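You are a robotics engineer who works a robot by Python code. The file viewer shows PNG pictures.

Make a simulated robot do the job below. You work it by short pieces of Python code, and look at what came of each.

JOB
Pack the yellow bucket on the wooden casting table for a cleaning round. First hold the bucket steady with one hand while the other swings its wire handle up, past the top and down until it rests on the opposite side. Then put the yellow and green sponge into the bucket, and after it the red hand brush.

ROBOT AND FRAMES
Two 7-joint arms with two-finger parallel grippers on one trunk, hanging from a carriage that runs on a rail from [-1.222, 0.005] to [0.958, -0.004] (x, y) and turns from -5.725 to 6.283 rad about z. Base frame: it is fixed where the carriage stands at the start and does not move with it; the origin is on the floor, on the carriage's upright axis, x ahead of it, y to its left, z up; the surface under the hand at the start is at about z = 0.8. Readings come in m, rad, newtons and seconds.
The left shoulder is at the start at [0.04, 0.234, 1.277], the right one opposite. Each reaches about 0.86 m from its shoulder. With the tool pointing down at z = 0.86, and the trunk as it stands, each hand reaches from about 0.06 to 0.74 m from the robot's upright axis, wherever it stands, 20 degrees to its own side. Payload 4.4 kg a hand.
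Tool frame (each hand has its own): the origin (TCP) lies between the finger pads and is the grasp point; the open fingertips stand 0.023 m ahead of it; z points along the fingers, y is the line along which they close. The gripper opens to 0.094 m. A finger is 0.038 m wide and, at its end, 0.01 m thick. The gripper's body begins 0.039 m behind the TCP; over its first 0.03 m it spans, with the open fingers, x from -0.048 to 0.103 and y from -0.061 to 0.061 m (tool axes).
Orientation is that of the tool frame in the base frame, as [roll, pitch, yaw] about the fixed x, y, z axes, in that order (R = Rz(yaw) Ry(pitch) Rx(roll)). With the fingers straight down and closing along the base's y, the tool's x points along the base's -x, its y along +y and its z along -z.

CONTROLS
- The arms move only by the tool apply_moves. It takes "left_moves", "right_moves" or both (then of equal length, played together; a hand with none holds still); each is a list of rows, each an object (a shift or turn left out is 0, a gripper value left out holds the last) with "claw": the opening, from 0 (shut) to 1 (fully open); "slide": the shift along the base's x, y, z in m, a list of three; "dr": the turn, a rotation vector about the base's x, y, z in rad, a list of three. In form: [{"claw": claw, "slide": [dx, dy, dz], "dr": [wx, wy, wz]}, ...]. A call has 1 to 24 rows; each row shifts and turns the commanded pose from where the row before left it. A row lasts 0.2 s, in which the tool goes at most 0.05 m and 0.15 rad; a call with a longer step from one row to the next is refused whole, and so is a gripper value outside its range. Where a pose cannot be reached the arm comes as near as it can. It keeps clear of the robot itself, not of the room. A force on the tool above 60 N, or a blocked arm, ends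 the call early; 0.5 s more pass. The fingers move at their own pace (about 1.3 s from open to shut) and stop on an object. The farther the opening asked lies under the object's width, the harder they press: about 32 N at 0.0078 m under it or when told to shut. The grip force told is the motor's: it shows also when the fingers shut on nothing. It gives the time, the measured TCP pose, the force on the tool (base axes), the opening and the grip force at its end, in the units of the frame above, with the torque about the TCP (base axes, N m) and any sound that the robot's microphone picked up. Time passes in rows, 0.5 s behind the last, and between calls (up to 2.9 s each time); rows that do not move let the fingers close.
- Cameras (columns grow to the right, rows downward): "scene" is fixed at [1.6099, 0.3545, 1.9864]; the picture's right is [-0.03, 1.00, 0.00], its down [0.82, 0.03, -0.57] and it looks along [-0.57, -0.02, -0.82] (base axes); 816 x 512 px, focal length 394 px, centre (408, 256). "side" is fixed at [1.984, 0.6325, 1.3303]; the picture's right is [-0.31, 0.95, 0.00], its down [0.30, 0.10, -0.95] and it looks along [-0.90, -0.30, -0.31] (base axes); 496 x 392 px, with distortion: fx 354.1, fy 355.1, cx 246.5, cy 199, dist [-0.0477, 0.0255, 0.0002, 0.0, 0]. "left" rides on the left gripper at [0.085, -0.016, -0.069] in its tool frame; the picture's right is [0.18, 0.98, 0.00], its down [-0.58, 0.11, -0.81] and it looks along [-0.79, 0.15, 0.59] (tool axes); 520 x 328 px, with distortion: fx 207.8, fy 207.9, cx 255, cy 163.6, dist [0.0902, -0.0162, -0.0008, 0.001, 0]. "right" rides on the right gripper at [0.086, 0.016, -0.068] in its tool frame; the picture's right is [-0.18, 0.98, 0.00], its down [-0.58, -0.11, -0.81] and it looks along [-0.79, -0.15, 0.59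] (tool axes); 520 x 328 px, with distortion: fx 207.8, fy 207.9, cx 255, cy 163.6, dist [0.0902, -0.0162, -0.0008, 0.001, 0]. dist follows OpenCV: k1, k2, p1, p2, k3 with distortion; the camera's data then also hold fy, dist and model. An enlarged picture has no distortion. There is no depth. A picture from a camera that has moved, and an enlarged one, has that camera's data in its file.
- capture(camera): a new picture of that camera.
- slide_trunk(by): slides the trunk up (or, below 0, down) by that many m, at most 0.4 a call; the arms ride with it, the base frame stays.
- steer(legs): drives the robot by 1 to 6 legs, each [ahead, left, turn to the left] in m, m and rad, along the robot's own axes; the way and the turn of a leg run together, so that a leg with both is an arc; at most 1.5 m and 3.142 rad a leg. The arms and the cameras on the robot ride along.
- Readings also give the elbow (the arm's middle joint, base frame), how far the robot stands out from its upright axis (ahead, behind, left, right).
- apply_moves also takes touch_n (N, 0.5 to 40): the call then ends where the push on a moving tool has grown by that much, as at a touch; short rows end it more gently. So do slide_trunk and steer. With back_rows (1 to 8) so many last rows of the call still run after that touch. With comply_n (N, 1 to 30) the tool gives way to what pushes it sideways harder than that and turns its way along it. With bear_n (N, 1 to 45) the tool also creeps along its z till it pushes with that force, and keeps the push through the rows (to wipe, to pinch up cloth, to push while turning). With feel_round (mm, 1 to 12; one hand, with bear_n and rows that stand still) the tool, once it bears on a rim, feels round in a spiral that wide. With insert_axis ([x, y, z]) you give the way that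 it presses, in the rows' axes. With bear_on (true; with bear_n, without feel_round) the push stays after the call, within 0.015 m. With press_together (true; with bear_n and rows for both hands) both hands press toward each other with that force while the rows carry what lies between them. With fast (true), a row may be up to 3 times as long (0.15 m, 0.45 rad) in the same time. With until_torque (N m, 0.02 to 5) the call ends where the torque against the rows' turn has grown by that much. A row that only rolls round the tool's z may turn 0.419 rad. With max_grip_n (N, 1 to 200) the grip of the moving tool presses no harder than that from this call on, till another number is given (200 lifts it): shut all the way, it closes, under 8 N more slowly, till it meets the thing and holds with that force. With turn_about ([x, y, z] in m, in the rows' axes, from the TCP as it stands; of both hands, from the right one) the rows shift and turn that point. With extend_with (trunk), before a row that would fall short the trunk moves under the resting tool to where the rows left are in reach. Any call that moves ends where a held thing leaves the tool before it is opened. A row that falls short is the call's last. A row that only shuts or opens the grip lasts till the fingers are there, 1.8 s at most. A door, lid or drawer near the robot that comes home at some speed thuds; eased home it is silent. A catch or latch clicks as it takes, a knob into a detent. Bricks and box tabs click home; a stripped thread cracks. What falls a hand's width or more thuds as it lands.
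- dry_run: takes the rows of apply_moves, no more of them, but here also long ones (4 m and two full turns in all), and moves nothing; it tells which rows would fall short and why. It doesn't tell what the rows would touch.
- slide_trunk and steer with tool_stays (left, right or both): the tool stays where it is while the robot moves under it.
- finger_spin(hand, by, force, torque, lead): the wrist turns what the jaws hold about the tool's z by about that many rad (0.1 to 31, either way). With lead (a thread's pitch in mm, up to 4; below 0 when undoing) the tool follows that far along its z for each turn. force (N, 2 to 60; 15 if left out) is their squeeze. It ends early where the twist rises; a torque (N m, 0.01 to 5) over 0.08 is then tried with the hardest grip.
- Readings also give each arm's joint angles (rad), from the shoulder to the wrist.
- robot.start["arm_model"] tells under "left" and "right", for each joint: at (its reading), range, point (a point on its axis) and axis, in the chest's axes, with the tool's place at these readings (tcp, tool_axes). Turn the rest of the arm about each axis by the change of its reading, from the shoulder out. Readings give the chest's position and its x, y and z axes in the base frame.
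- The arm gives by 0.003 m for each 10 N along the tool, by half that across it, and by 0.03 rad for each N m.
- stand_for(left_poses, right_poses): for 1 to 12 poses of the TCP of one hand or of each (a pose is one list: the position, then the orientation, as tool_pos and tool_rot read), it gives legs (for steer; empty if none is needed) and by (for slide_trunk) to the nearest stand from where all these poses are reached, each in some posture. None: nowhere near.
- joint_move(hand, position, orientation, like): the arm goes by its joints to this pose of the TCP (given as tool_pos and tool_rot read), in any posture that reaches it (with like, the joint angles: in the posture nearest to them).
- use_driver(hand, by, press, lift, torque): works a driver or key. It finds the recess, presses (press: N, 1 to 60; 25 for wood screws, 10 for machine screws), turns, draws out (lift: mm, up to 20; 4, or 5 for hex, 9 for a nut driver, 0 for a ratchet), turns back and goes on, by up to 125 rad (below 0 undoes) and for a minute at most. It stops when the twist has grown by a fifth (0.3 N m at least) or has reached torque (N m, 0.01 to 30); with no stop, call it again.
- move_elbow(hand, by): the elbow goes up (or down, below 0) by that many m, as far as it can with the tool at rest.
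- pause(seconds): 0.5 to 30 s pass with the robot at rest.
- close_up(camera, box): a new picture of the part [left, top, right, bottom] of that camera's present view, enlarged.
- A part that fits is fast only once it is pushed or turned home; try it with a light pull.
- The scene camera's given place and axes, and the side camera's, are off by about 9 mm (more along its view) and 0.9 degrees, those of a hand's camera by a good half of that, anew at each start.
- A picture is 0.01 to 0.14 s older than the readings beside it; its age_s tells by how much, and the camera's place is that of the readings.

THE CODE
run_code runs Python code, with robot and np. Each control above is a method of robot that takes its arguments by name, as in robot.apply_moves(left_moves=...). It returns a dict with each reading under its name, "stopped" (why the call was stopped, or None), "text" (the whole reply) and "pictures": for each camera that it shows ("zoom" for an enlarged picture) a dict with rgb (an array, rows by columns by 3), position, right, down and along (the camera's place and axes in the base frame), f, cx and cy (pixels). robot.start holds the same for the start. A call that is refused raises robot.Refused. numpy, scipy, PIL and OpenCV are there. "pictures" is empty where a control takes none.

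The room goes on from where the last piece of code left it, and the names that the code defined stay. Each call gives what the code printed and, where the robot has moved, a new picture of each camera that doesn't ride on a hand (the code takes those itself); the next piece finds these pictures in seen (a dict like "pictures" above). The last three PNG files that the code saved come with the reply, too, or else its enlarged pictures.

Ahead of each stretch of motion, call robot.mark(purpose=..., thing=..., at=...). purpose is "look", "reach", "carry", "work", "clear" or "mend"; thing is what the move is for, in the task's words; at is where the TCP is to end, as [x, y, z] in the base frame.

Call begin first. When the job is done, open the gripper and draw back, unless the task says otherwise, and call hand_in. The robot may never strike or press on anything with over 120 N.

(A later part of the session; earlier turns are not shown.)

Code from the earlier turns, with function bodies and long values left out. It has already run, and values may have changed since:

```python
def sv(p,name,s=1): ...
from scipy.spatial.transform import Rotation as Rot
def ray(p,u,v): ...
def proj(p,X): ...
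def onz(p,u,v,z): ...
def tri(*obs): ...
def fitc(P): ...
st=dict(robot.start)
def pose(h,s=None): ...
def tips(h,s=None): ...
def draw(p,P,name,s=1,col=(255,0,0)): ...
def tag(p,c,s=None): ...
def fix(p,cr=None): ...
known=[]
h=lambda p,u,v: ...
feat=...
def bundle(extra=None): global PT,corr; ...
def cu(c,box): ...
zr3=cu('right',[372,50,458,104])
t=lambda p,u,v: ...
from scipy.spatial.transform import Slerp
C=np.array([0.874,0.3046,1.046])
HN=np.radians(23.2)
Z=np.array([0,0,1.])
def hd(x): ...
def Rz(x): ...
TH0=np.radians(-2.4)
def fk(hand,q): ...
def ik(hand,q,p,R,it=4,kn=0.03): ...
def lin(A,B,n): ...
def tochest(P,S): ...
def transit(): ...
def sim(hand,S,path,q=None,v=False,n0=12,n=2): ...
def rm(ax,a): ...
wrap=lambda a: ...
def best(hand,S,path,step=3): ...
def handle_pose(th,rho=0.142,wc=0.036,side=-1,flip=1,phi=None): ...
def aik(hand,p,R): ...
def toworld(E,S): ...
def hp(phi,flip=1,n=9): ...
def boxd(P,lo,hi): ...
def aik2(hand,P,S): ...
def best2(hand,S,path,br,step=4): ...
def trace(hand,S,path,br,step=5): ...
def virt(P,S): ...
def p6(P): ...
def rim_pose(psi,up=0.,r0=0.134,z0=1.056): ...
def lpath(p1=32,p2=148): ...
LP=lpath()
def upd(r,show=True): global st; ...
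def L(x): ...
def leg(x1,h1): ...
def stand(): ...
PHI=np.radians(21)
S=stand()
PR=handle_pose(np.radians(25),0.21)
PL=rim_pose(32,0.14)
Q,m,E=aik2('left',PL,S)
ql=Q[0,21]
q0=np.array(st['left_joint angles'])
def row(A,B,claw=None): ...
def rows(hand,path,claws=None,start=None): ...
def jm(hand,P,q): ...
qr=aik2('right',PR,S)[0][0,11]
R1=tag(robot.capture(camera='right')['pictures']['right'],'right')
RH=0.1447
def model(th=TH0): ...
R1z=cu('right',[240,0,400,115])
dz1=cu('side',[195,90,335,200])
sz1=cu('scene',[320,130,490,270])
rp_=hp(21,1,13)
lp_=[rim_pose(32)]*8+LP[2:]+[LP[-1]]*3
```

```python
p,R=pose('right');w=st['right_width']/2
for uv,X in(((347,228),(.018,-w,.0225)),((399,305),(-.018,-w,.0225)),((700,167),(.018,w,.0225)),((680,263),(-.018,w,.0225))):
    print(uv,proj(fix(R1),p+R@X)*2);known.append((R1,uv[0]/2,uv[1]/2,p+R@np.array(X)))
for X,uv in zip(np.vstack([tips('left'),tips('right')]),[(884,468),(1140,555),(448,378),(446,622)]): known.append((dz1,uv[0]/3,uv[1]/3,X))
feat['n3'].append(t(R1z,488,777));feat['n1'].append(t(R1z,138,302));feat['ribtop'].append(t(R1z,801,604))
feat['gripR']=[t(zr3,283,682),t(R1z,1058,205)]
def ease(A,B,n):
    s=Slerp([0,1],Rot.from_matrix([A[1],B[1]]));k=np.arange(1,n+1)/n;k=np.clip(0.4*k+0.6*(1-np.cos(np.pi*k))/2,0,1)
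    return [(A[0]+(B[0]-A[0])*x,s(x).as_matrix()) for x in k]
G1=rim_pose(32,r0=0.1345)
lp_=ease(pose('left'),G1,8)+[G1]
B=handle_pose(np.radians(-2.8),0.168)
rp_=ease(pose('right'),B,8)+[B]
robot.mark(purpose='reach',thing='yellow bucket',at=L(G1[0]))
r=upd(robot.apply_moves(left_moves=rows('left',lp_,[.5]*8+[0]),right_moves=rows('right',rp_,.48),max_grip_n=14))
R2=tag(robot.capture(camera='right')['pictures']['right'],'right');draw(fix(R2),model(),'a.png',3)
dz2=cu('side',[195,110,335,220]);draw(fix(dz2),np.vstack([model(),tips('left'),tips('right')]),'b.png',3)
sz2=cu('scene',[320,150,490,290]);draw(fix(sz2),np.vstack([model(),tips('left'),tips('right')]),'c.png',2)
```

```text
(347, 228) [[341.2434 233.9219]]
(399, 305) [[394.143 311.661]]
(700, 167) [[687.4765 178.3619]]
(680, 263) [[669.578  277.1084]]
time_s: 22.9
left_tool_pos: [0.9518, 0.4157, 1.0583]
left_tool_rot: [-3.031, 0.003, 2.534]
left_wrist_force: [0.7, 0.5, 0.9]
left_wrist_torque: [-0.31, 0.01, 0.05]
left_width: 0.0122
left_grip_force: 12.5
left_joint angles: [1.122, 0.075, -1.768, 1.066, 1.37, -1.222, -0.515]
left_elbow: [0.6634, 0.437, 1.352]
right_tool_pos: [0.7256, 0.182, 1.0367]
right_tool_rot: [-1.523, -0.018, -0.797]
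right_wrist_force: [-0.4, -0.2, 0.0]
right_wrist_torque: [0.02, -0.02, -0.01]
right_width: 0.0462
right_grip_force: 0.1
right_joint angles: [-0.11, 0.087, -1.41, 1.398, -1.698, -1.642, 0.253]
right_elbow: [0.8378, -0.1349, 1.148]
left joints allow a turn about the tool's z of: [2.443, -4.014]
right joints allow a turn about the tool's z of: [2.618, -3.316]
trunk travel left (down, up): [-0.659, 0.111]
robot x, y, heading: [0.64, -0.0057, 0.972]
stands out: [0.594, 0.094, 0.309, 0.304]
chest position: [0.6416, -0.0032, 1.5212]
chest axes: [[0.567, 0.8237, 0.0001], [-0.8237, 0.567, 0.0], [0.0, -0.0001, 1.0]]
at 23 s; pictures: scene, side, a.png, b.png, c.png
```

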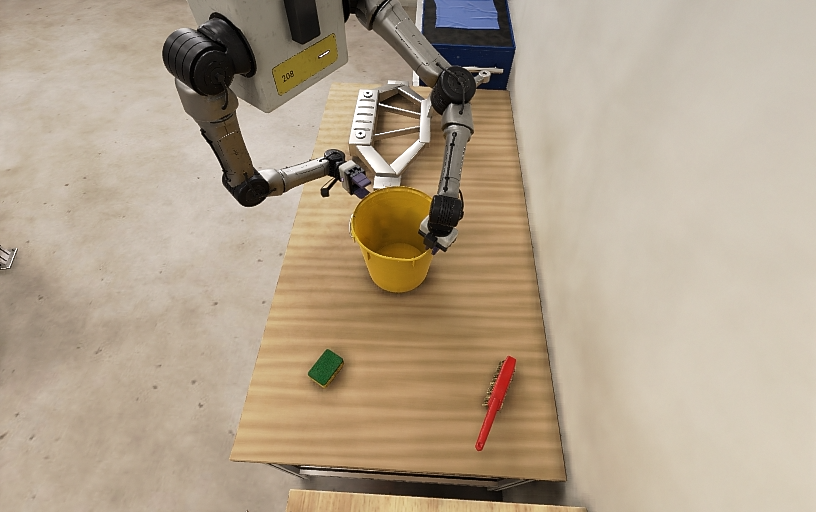

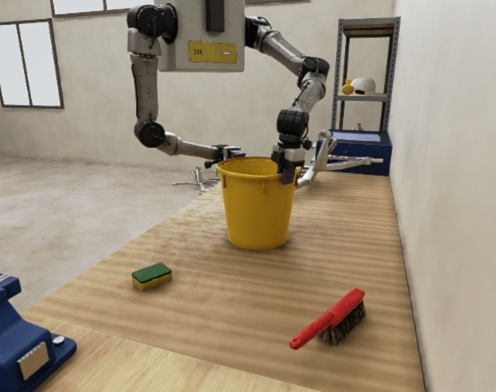

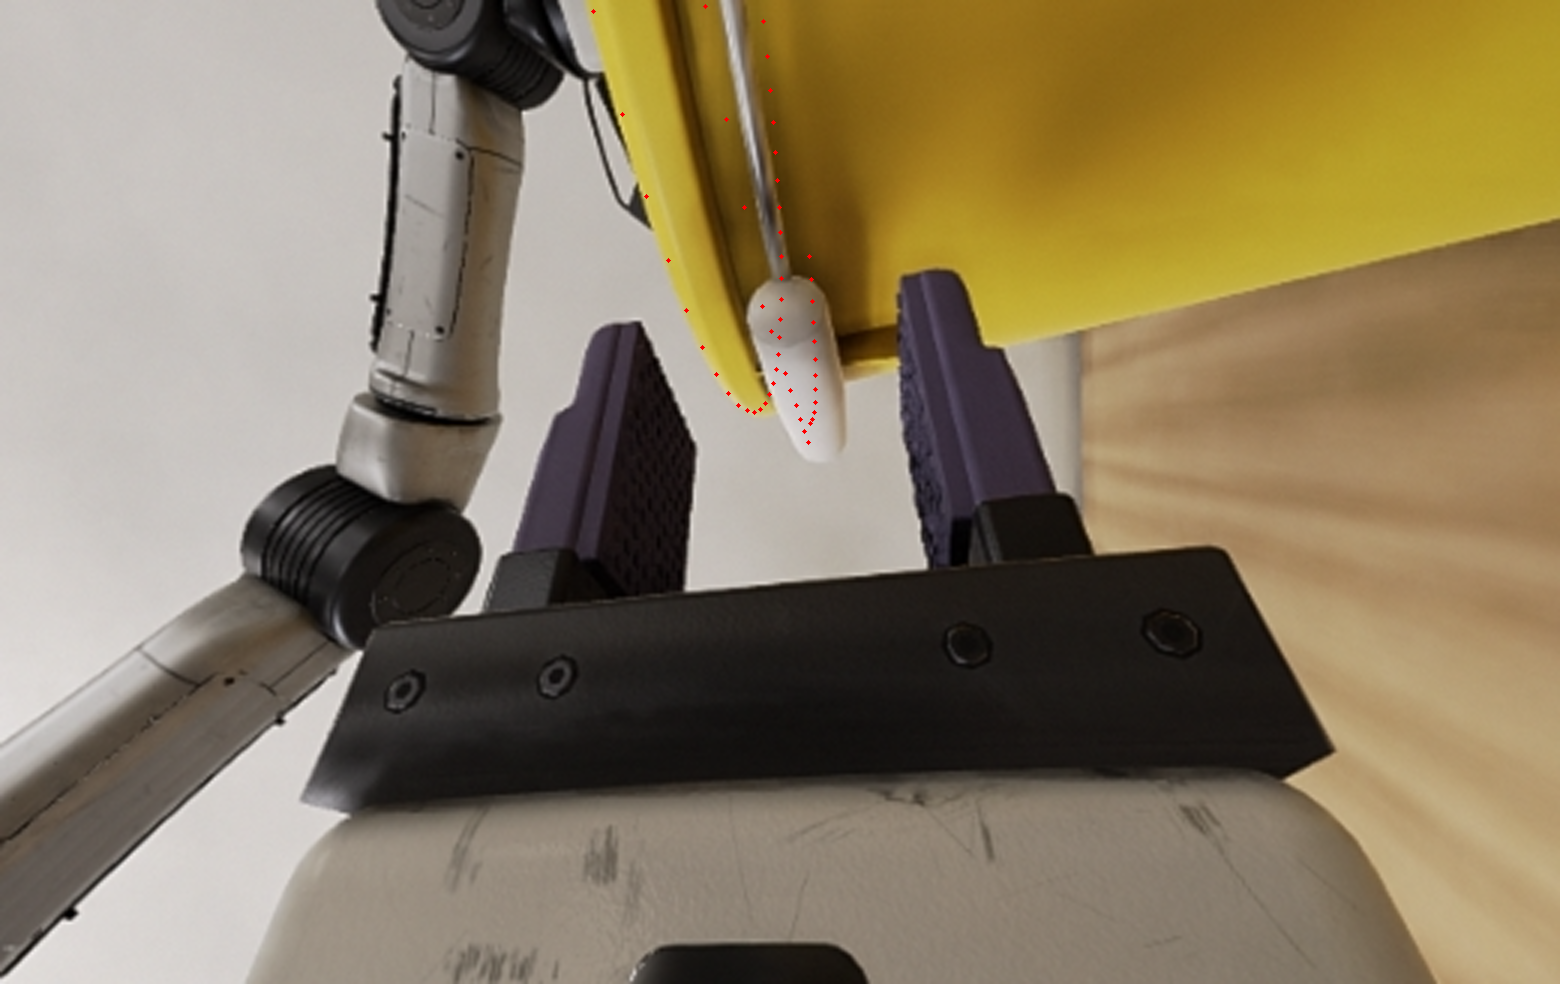

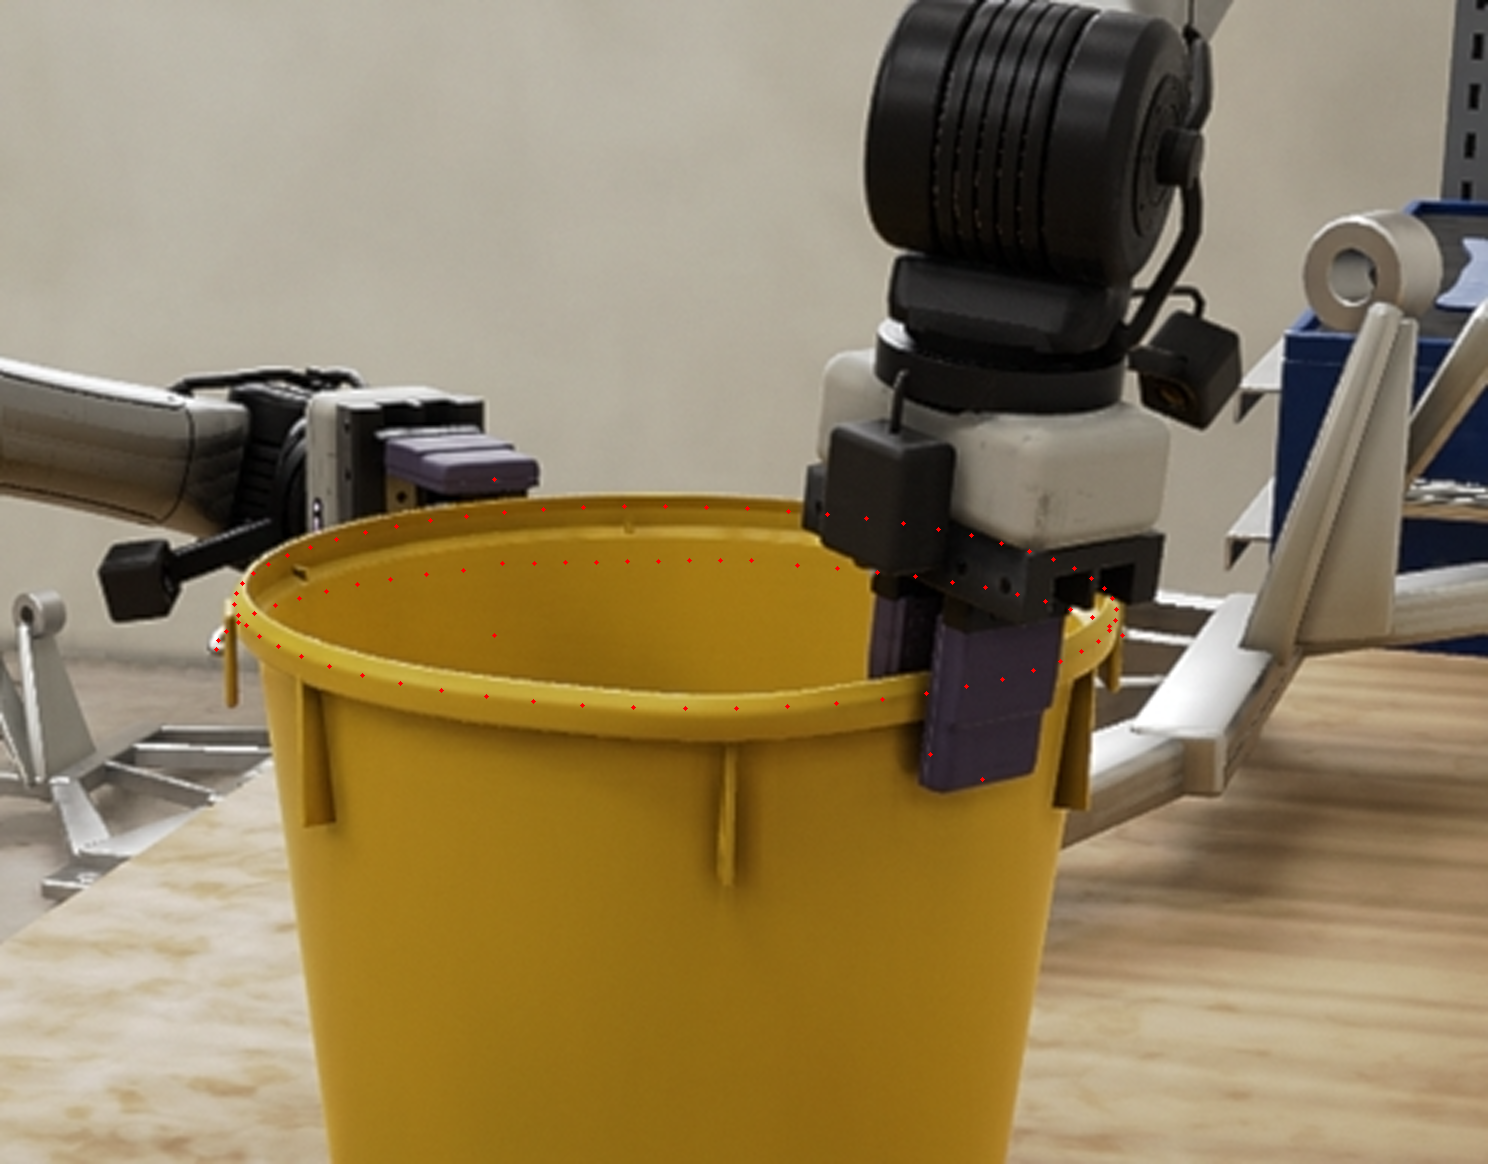

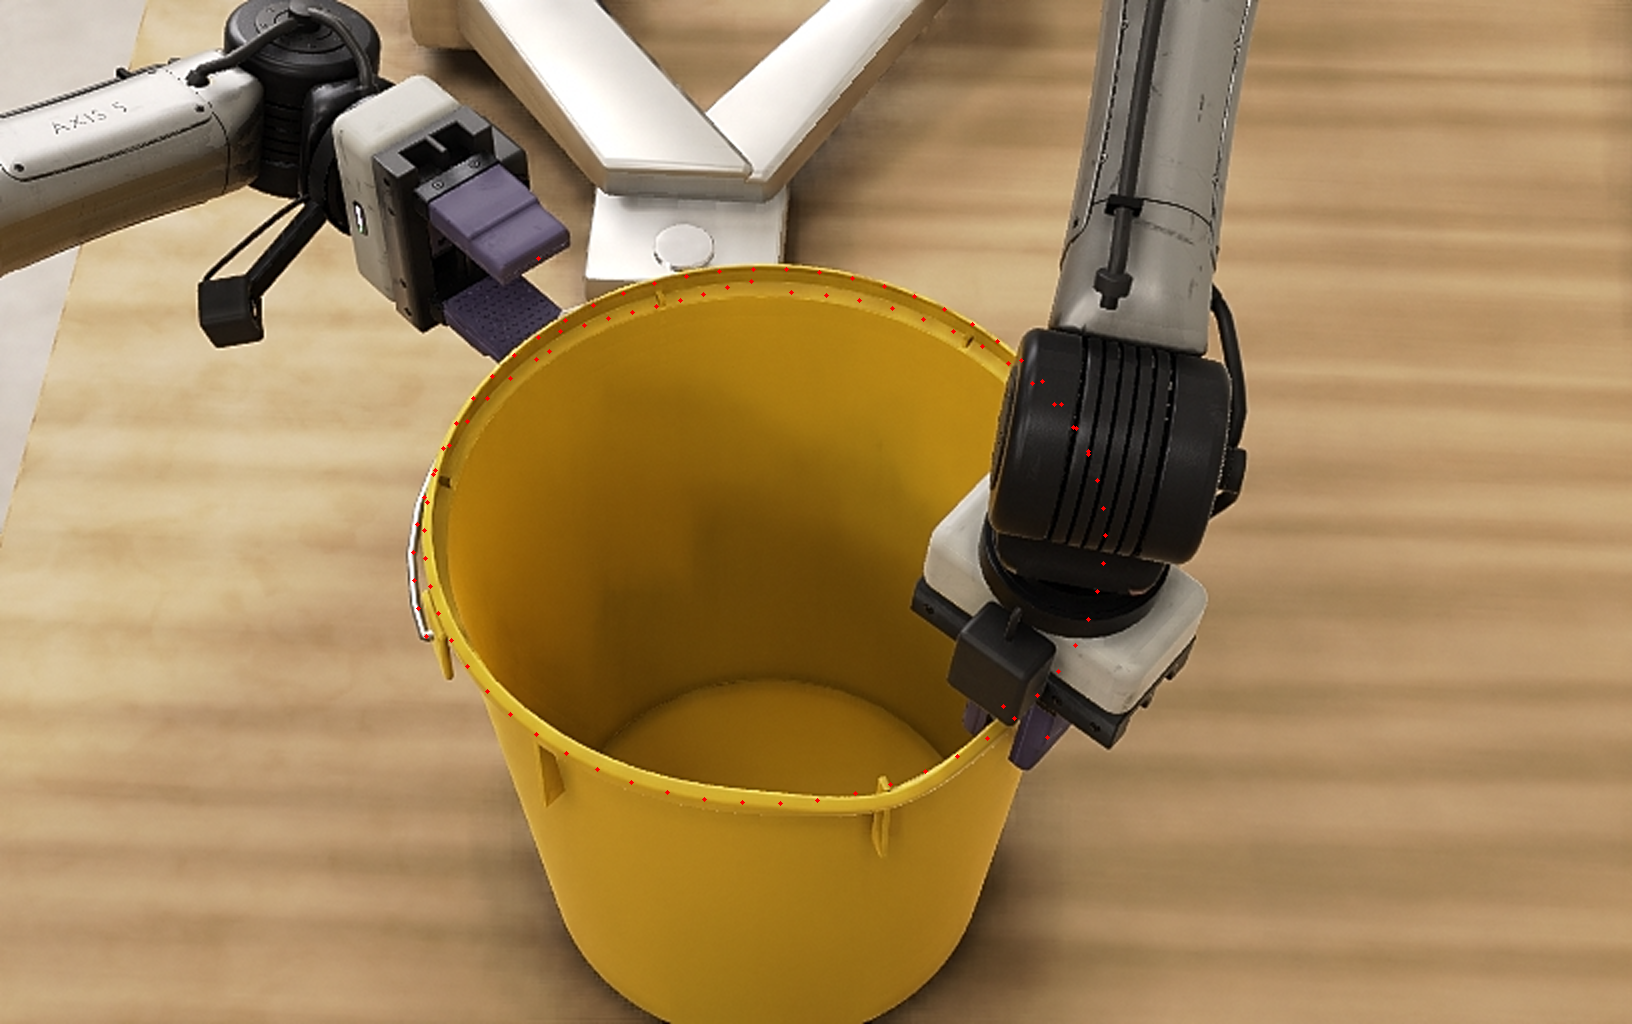

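```python
p,R=pose('right');w=st['right_width']/2
for uv,X in(((640,322),(.018,-w,.0225)),((696,445),(-.018,-w,.0225)),((899,278),(.018,w,.0225))):
    known.append((R2,uv[0]/3,uv[1]/3,p+R@np.array(X)))
feat['gripR'].append(t(R2,788,303))
bundle()
ns=np.array([PT[k] for k in('n1','n2','n3','n4','n5')]);print(fitc(ns))
g=(PT['gripL']+PT['gripR'])/2;print(g,(g-C)@hd(HN),(g-C)@hd(HN+np.pi/2),np.degrees(np.arctan2(*(PT['gripL']-PT['gripR'])[1::-1])))
R2z=cu('right',[170,40,350,200]);draw(fix(R2z),model(),'a.png',3)
```

```text
15.64336634278191 {'scene': array([ 0.004 ,  0.0042,  0.0054, -0.0141,  0.0019, -0.0255]), 'side': array([ 0.0036,  0.0015,  0.0052, -0.0019, -0.0043, -0.006 ]), 'left': array([-0.0005, -0.0022, -0.0001,  0.0056, -0.0031,  0.0023]), 'right': array([-0.0034,  0.0027, -0.0032,  0.0062, -0.0027,  0.0009])}
gripL [0.7238 0.2881 1.039 ] [0.0004, 0.0001, 0.0003]
n1 [0.8874 0.4382 1.0552] [0.0004, 0.0004, 0.0005, 0.0003, 0.0004]
n2 [0.9955 0.3591 1.0544] [0.0003, 0.0003]
n3 [0.7652 0.3845 1.0551] [0.0008, 0.0006, 0.0017, 0.0008]
n4 [0.7487 0.2517 1.055 ] [0.0001, 0.0001]
pivR [0.9292 0.1715 1.0461] [0.0001, 0.0001]
rib [0.9976 0.3594 1.0074] [0.0001, 0.0001]
sp1 [1.1962 0.112  0.8327] [0.001, 0.0005, 0.0006]
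sp2 [1.2238 0.1625 0.833 ] [0.0004, 0.0006, 0.0006]
sp3 [1.3022 0.1196 0.8353] [0.0006, 0.0004, 0.0003]
sp4 [1.2735 0.0687 0.8333] [0.0001, 0.0003, 0.0003]
sp3b [1.3013 0.1175 0.8016] [0.0006, 0.0006]
br1 [1.195  0.6499 0.8591] [0.0002, 0.0003, 0.0004]
br2 [1.2034 0.6698 0.8588] [0.0005, 0.0004, 0.0004]
brh [1.4391 0.5521 0.8749] [0.0007, 0.0009, 0.0005]
brj [1.32   0.6059 0.8673] [0.0004, 0.0007, 0.0009]
tcL [1.5028 0.7878 0.7984] [0.0009, 0.0009]
tcR [ 1.5024 -0.1019  0.802 ] [0.0003, 0.0003]
wireL [0.7273 0.297  1.0403] [0.0, 0.0002, 0.0002]
w2 [0.7296 0.3242 1.0393] [0.0001, 0.0001]
w3 [0.7348 0.3504 1.0416] [0.0002, 0.0002]
w4 [0.7461 0.3748 1.0412] [0.0001, 0.0001]
ribtop [0.7463 0.2491 1.0535] [0.0002, 0.0002, 0.0003]
n5 [0.8572 0.1717 1.0553] [0.0001, 0.0001]
lugLc [0.8274 0.4384 1.0597] [0.0004, 0.0006, 0.0001, 0.0005]
gripR [0.7581 0.2075 1.0374] [0.0009, 0.0006, 0.0013]
(array([0.8727, 0.3047]), np.float64(0.1342), np.float64(0.0004))
[0.7409 0.2478 1.0382] -0.1446974420650603 0.00019075539576298903 113.087345292027
at 23 s; pictures: a.png
```

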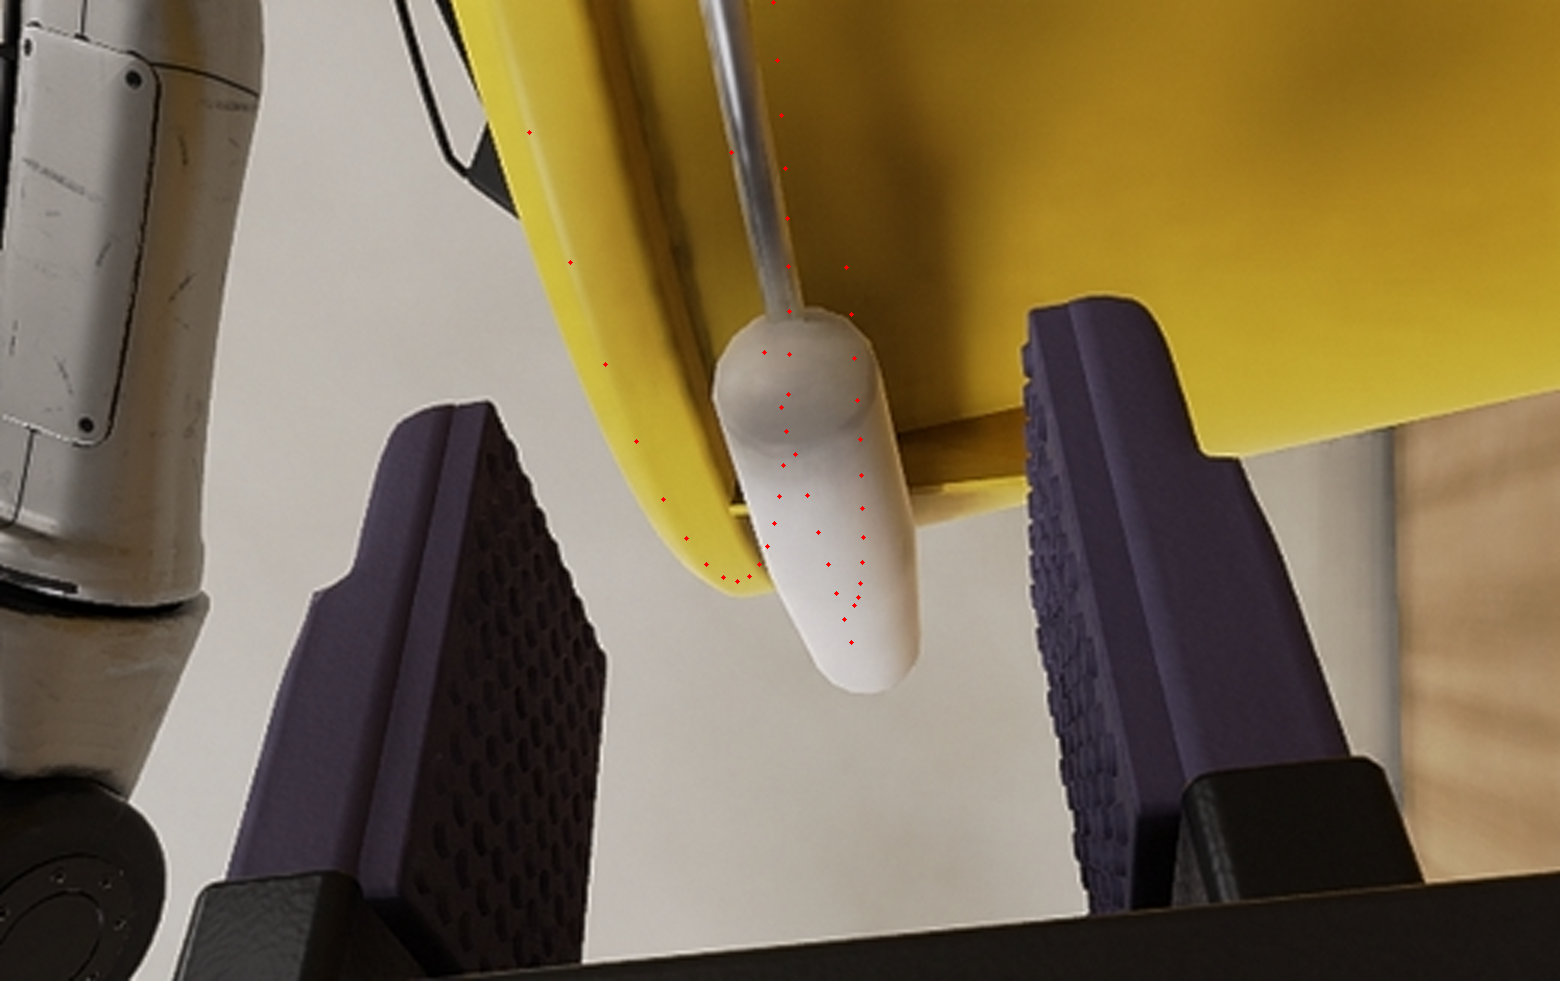

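```python
C=np.array([0.8733,0.3047,1.046]);TH0=np.radians(-3.0)
rh=[.163,.158,.153,.149,.146,.1445,.1432,.142,.141,.140]
robot.mark(purpose='reach',thing='wire handle',at=L(handle_pose(TH0,.14)[0]))
r=upd(robot.apply_moves(right_moves=rows('right',[handle_pose(TH0,x,wc=.034) for x in rh],.34),touch_n=2.5))
def rho_of():
    p,R=pose('right');tp=p+.023*R[:,2]-C
    th=np.arctan2(tp[2],-tp@hd(HN));th=th+2*np.pi*(th<-1.5);u=np.hypot(tp[2],tp@hd(HN));w=-tp@hd(HN+np.pi/2)
    return np.degrees(th).round(1),(u*np.cos(PHI)+w*np.sin(PHI)).round(4),w.round(4)
print(rho_of())
sv(cu('right',[170,40,350,200]),'a.png',2)
```

```text
time_s: 25.3
left_tool_pos: [0.9518, 0.4156, 1.0583]
left_tool_rot: [-3.031, 0.001, 2.534]
left_wrist_force: [0.7, 0.2, 0.1]
left_wrist_torque: [-0.25, 0.1, -0.02]
left_width: 0.0122
left_grip_force: 12.0
left_joint angles: [1.124, 0.075, -1.768, 1.066, 1.368, -1.222, -0.515]
left_elbow: [0.6634, 0.437, 1.352]
right_tool_pos: [0.7461, 0.2059, 1.0381]
right_tool_rot: [-1.523, -0.019, -0.8]
right_wrist_force: [0.1, -0.8, 0.2]
right_wrist_torque: [0.02, -0.01, 0.04]
right_width: 0.0313
right_grip_force: 0.1
right_joint angles: [-0.072, 0.089, -1.379, 1.401, -1.667, -1.6, 0.25]
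right_elbow: [0.8474, -0.1187, 1.1472]
right joints allow a turn about the tool's z of: [2.618, -3.316]
trunk travel left (down, up): [-0.659, 0.111]
robot x, y, heading: [0.64, -0.0057, 0.972]
stands out: [0.594, 0.094, 0.309, 0.306]
chest position: [0.6416, -0.0032, 1.5212]
chest axes: [[0.567, 0.8237, 0.0001], [-0.8237, 0.567, 0.0], [-0.0001, -0.0001, 1.0]]
(np.float64(-2.9), np.float64(0.1373), np.float64(0.0325))
at 25 s; pictures: scene, side, a.png
```

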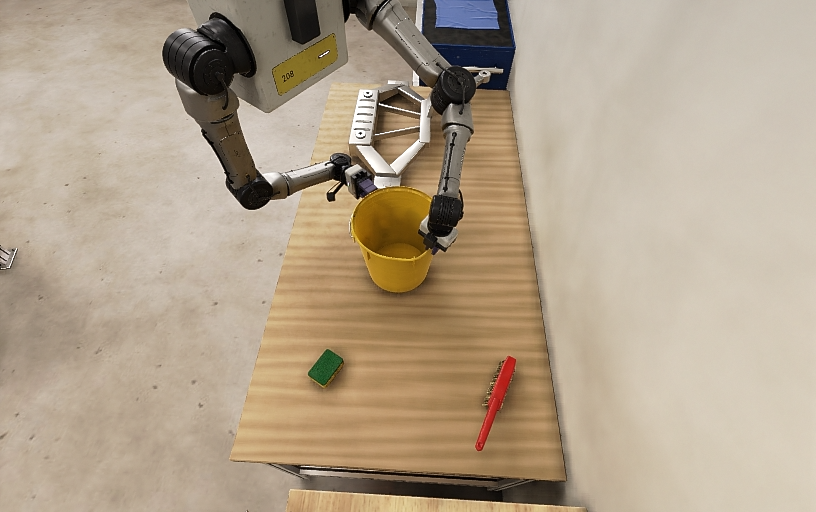

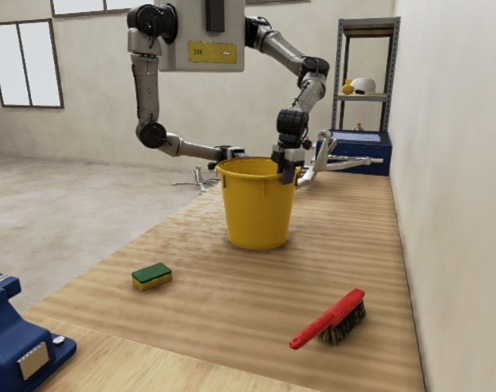

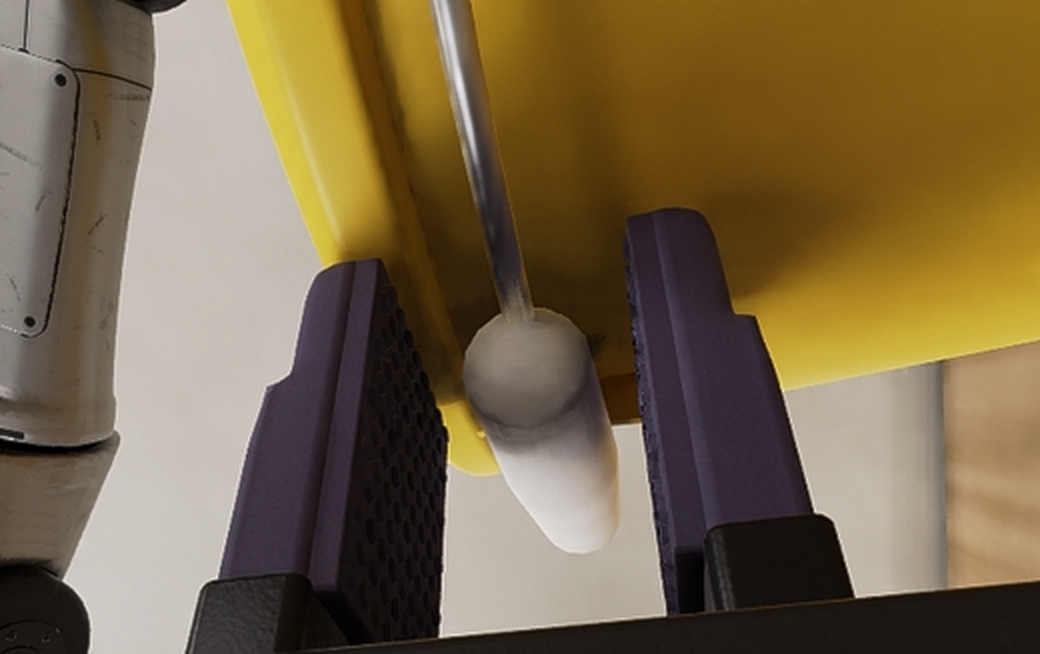

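```python
p,R=pose('right')
r=upd(robot.apply_moves(right_moves=[{'slide':L(-0.001*R[:,2]),'claw':0.},{'claw':0.}]+[{}]*2,max_grip_n=12))
print(rho_of())
sv(cu('right',[170,40,350,200]),'a.png',2)
sz2=cu('scene',[320,150,490,290]);draw(fix(sz2),np.vstack([model(),tips('left'),tips('right')]),'c.png',2)
AX=hd(HN+np.pi/2)
def swing(P,dth):
    M=Rot.from_rotvec(AX*dth).as_matrix();return C+M@(P[0]-C),M@P[1]
print(swing(pose('right'),np.radians(93))[0])
print(robot.dry_run(right_moves=rows('right',[swing(pose('right'),np.radians(x)) for x in np.linspace(8,96,12)]))['text'])
```

```text
time_s: 27.3
left_tool_pos: [0.9518, 0.4156, 1.0583]
left_tool_rot: [-3.031, 0.001, 2.534]
left_wrist_force: [0.5, 0.5, 0.1]
left_mean force: [0.15, 0.47, -0.13]
left_wrist_torque: [-0.25, 0.1, 0.01]
left_width: 0.0122
left_grip_force: 12.0
left_joint angles: [1.124, 0.075, -1.768, 1.066, 1.368, -1.222, -0.515]
left_elbow: [0.6634, 0.437, 1.352]
right_tool_pos: [0.7442, 0.2054, 1.0373]
right_tool_rot: [-1.522, -0.019, -0.8]
right_wrist_force: [-0.5, -0.3, -0.6]
right_mean force: [-0.18, 0.1, 0.27]
right_wrist_torque: [0.02, -0.02, 0.01]
right_width: 0.0192
right_grip_force: 9.3
right_joint angles: [-0.073, 0.087, -1.381, 1.4, -1.67, -1.602, 0.25]
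right_elbow: [0.8502, -0.1193, 1.1454]
right joints allow a turn about the tool's z of: [2.618, -3.316]
trunk travel left (down, up): [-0.659, 0.111]
robot x, y, heading: [0.64, -0.0057, 0.972]
stands out: [0.594, 0.094, 0.309, 0.306]
chest position: [0.6416, -0.0032, 1.5212]
chest axes: [[0.567, 0.8237, 0.0], [-0.8237, 0.567, 0.0], [0.0, 0.0, 1.0]]
(np.float64(-3.2), np.float64(0.139), np.float64(0.0322))
[0.8888 0.2674 1.204 ]
every row is in reach
at 27 s; pictures: scene, side, a.png, c.png
```

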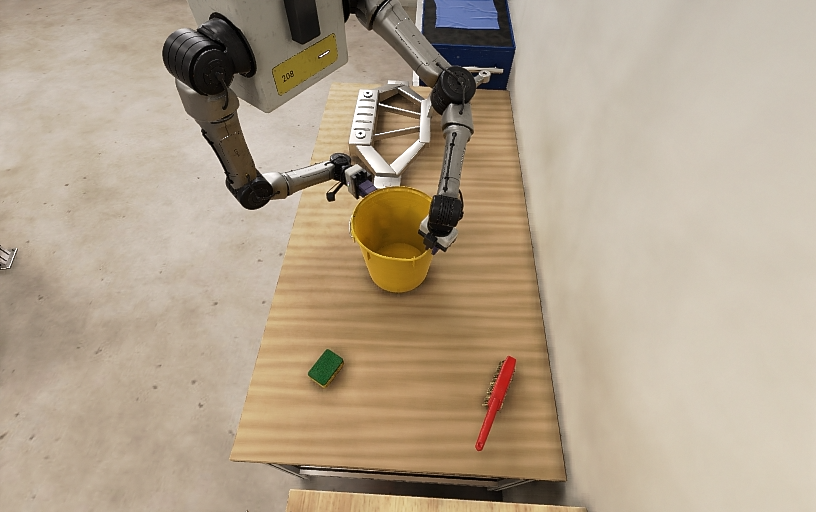

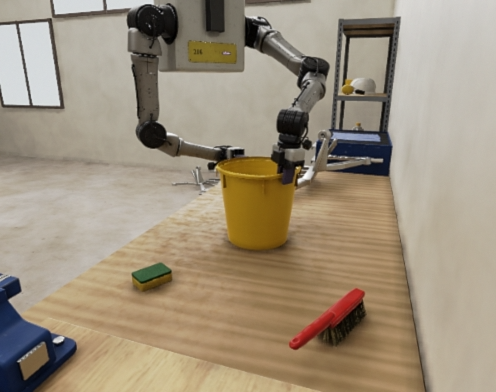

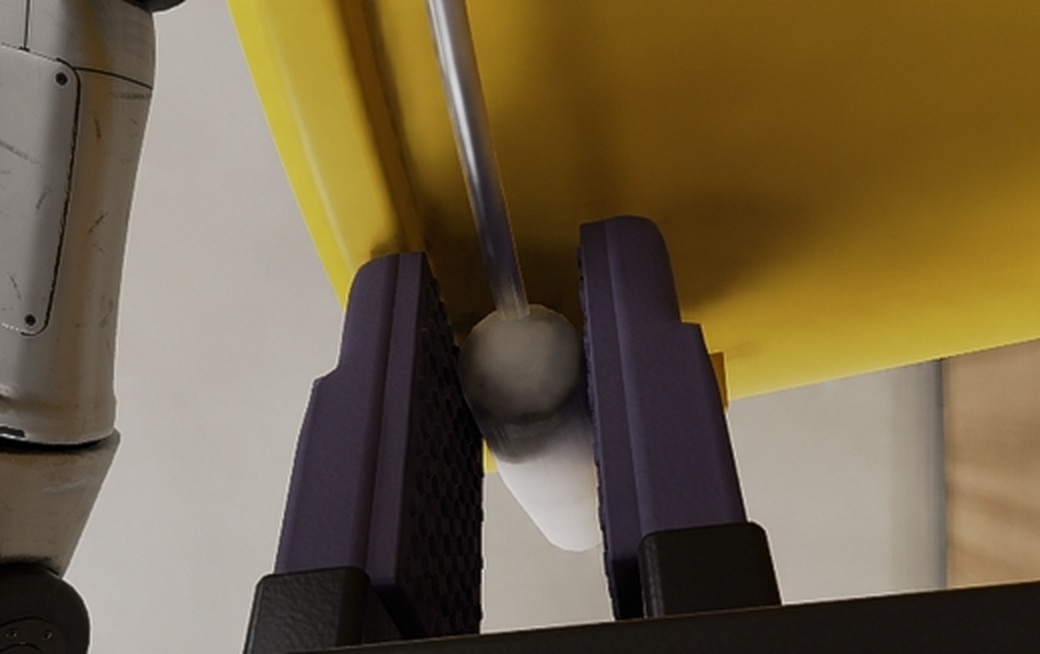

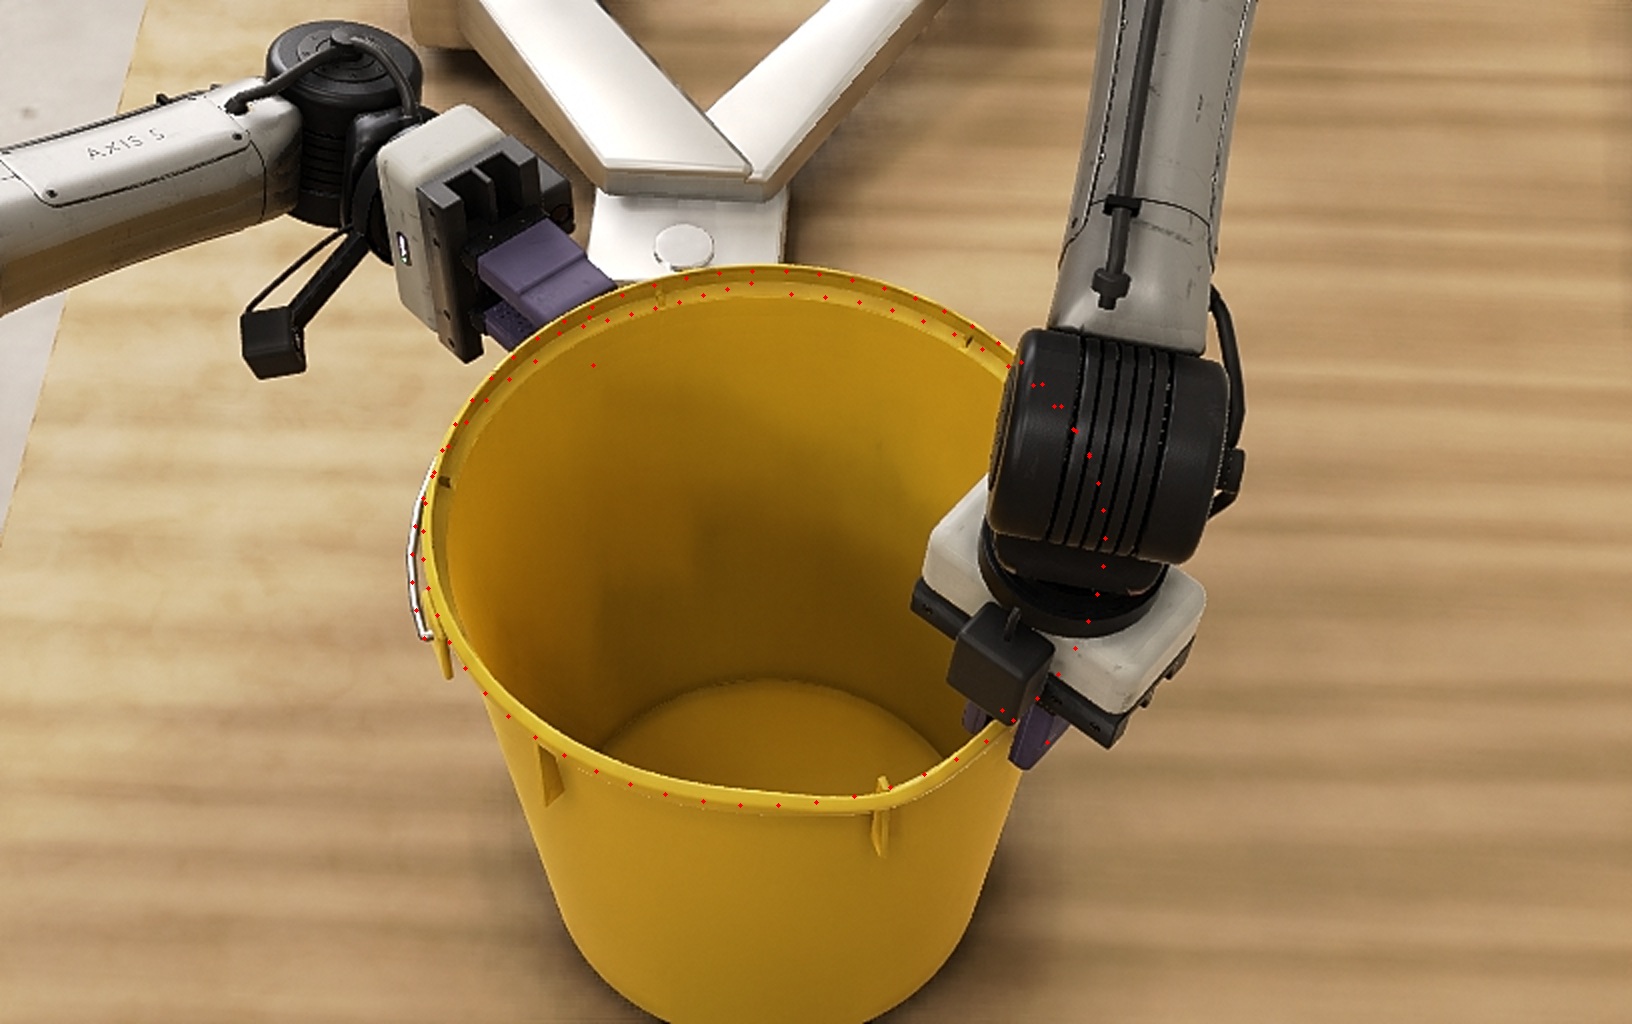

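```python
P0=pose('right')
robot.mark(purpose='work',thing='wire handle',at=L(swing(P0,np.radians(100))[0]))
def brief():
    print({k:st[k] for k in st if any(s in k for s in('tool_pos','wrist_force','wrist_torque','width','grip_force','stopped','time_s'))},rho_of())
a1=[swing(P0,np.radians(x)) for x in(2,5,9,13,17,21)]
r=upd(robot.apply_moves(right_moves=rows('right',a1,start=P0),touch_n=7),False);brief()
if not r['stopped'] and st['right_width']>.015 and np.linalg.norm(st['right_wrist_force'])<6:
    a2=[swing(P0,np.radians(x)) for x in np.r_[23.5,np.linspace(27.5,94,15),97.5,100]]
    r=upd(robot.apply_moves(right_moves=rows('right',a2,start=a1[-1])));print(rho_of())
else: print(r['text'])
sv(cu('right',[170,40,350,200]),'a.png',2)
dz2=cu('side',[175,70,345,255]);draw(fix(dz2),model(np.radians(rho_of()[0])),'b.png',3)
```

```text
{'stopped': None, 'time_s': 30.7, 'left_tool_pos': [0.9517, 0.4154, 1.0582], 'left_wrist_force': [0.4, 0.4, -0.8], 'left_wrist_torque': [-0.25, 0.13, -0.02], 'left_width': 0.0122, 'left_grip_force': 11.8, 'right_tool_pos': [0.7509, 0.2069, 1.0942], 'right_wrist_force': [-0.1, 0.9, -1.1], 'right_wrist_torque': [0.0, 0.02, -0.02], 'right_width': 0.0192, 'right_grip_force': 9.8} (np.float64(17.6), np.float64(0.1399), np.float64(0.0334))
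time_s: 34.7
left_tool_pos: [0.9518, 0.4155, 1.0583]
left_tool_rot: [-3.032, -0.003, 2.532]
left_wrist_force: [-0.9, 0.8, 0.0]
left_wrist_torque: [-0.24, 0.21, -0.02]
left_width: 0.0122
left_grip_force: 12.1
left_joint angles: [1.122, 0.072, -1.77, 1.063, 1.368, -1.223, -0.515]
left_elbow: [0.6648, 0.439, 1.354]
right_tool_pos: [0.9068, 0.2738, 1.2034]
right_tool_rot: [3.011, 0.367, -1.204]
right_wrist_force: [0.0, 0.8, 2.6]
right_wrist_torque: [0.01, 0.07, 0.07]
right_width: 0.0193
right_grip_force: 9.6
right_joint angles: [0.175, 0.068, -0.417, 2.18, 0.483, -2.007, -0.298]
right_elbow: [0.9183, -0.0338, 1.1586]
right joints allow a turn about the tool's z of: [3.316, -4.363]
trunk travel left (down, up): [-0.659, 0.111]
robot x, y, heading: [0.64, -0.0057, 0.972]
stands out: [0.593, 0.094, 0.308, 0.318]
chest position: [0.6416, -0.0032, 1.5219]
chest axes: [[0.567, 0.8237, 0.0002], [-0.8237, 0.567, 0.0], [-0.0001, -0.0001, 1.0]]
(np.float64(96.7), np.float64(0.1399), np.float64(0.0333))
at 35 s; pictures: scene, side, a.png, b.png
```

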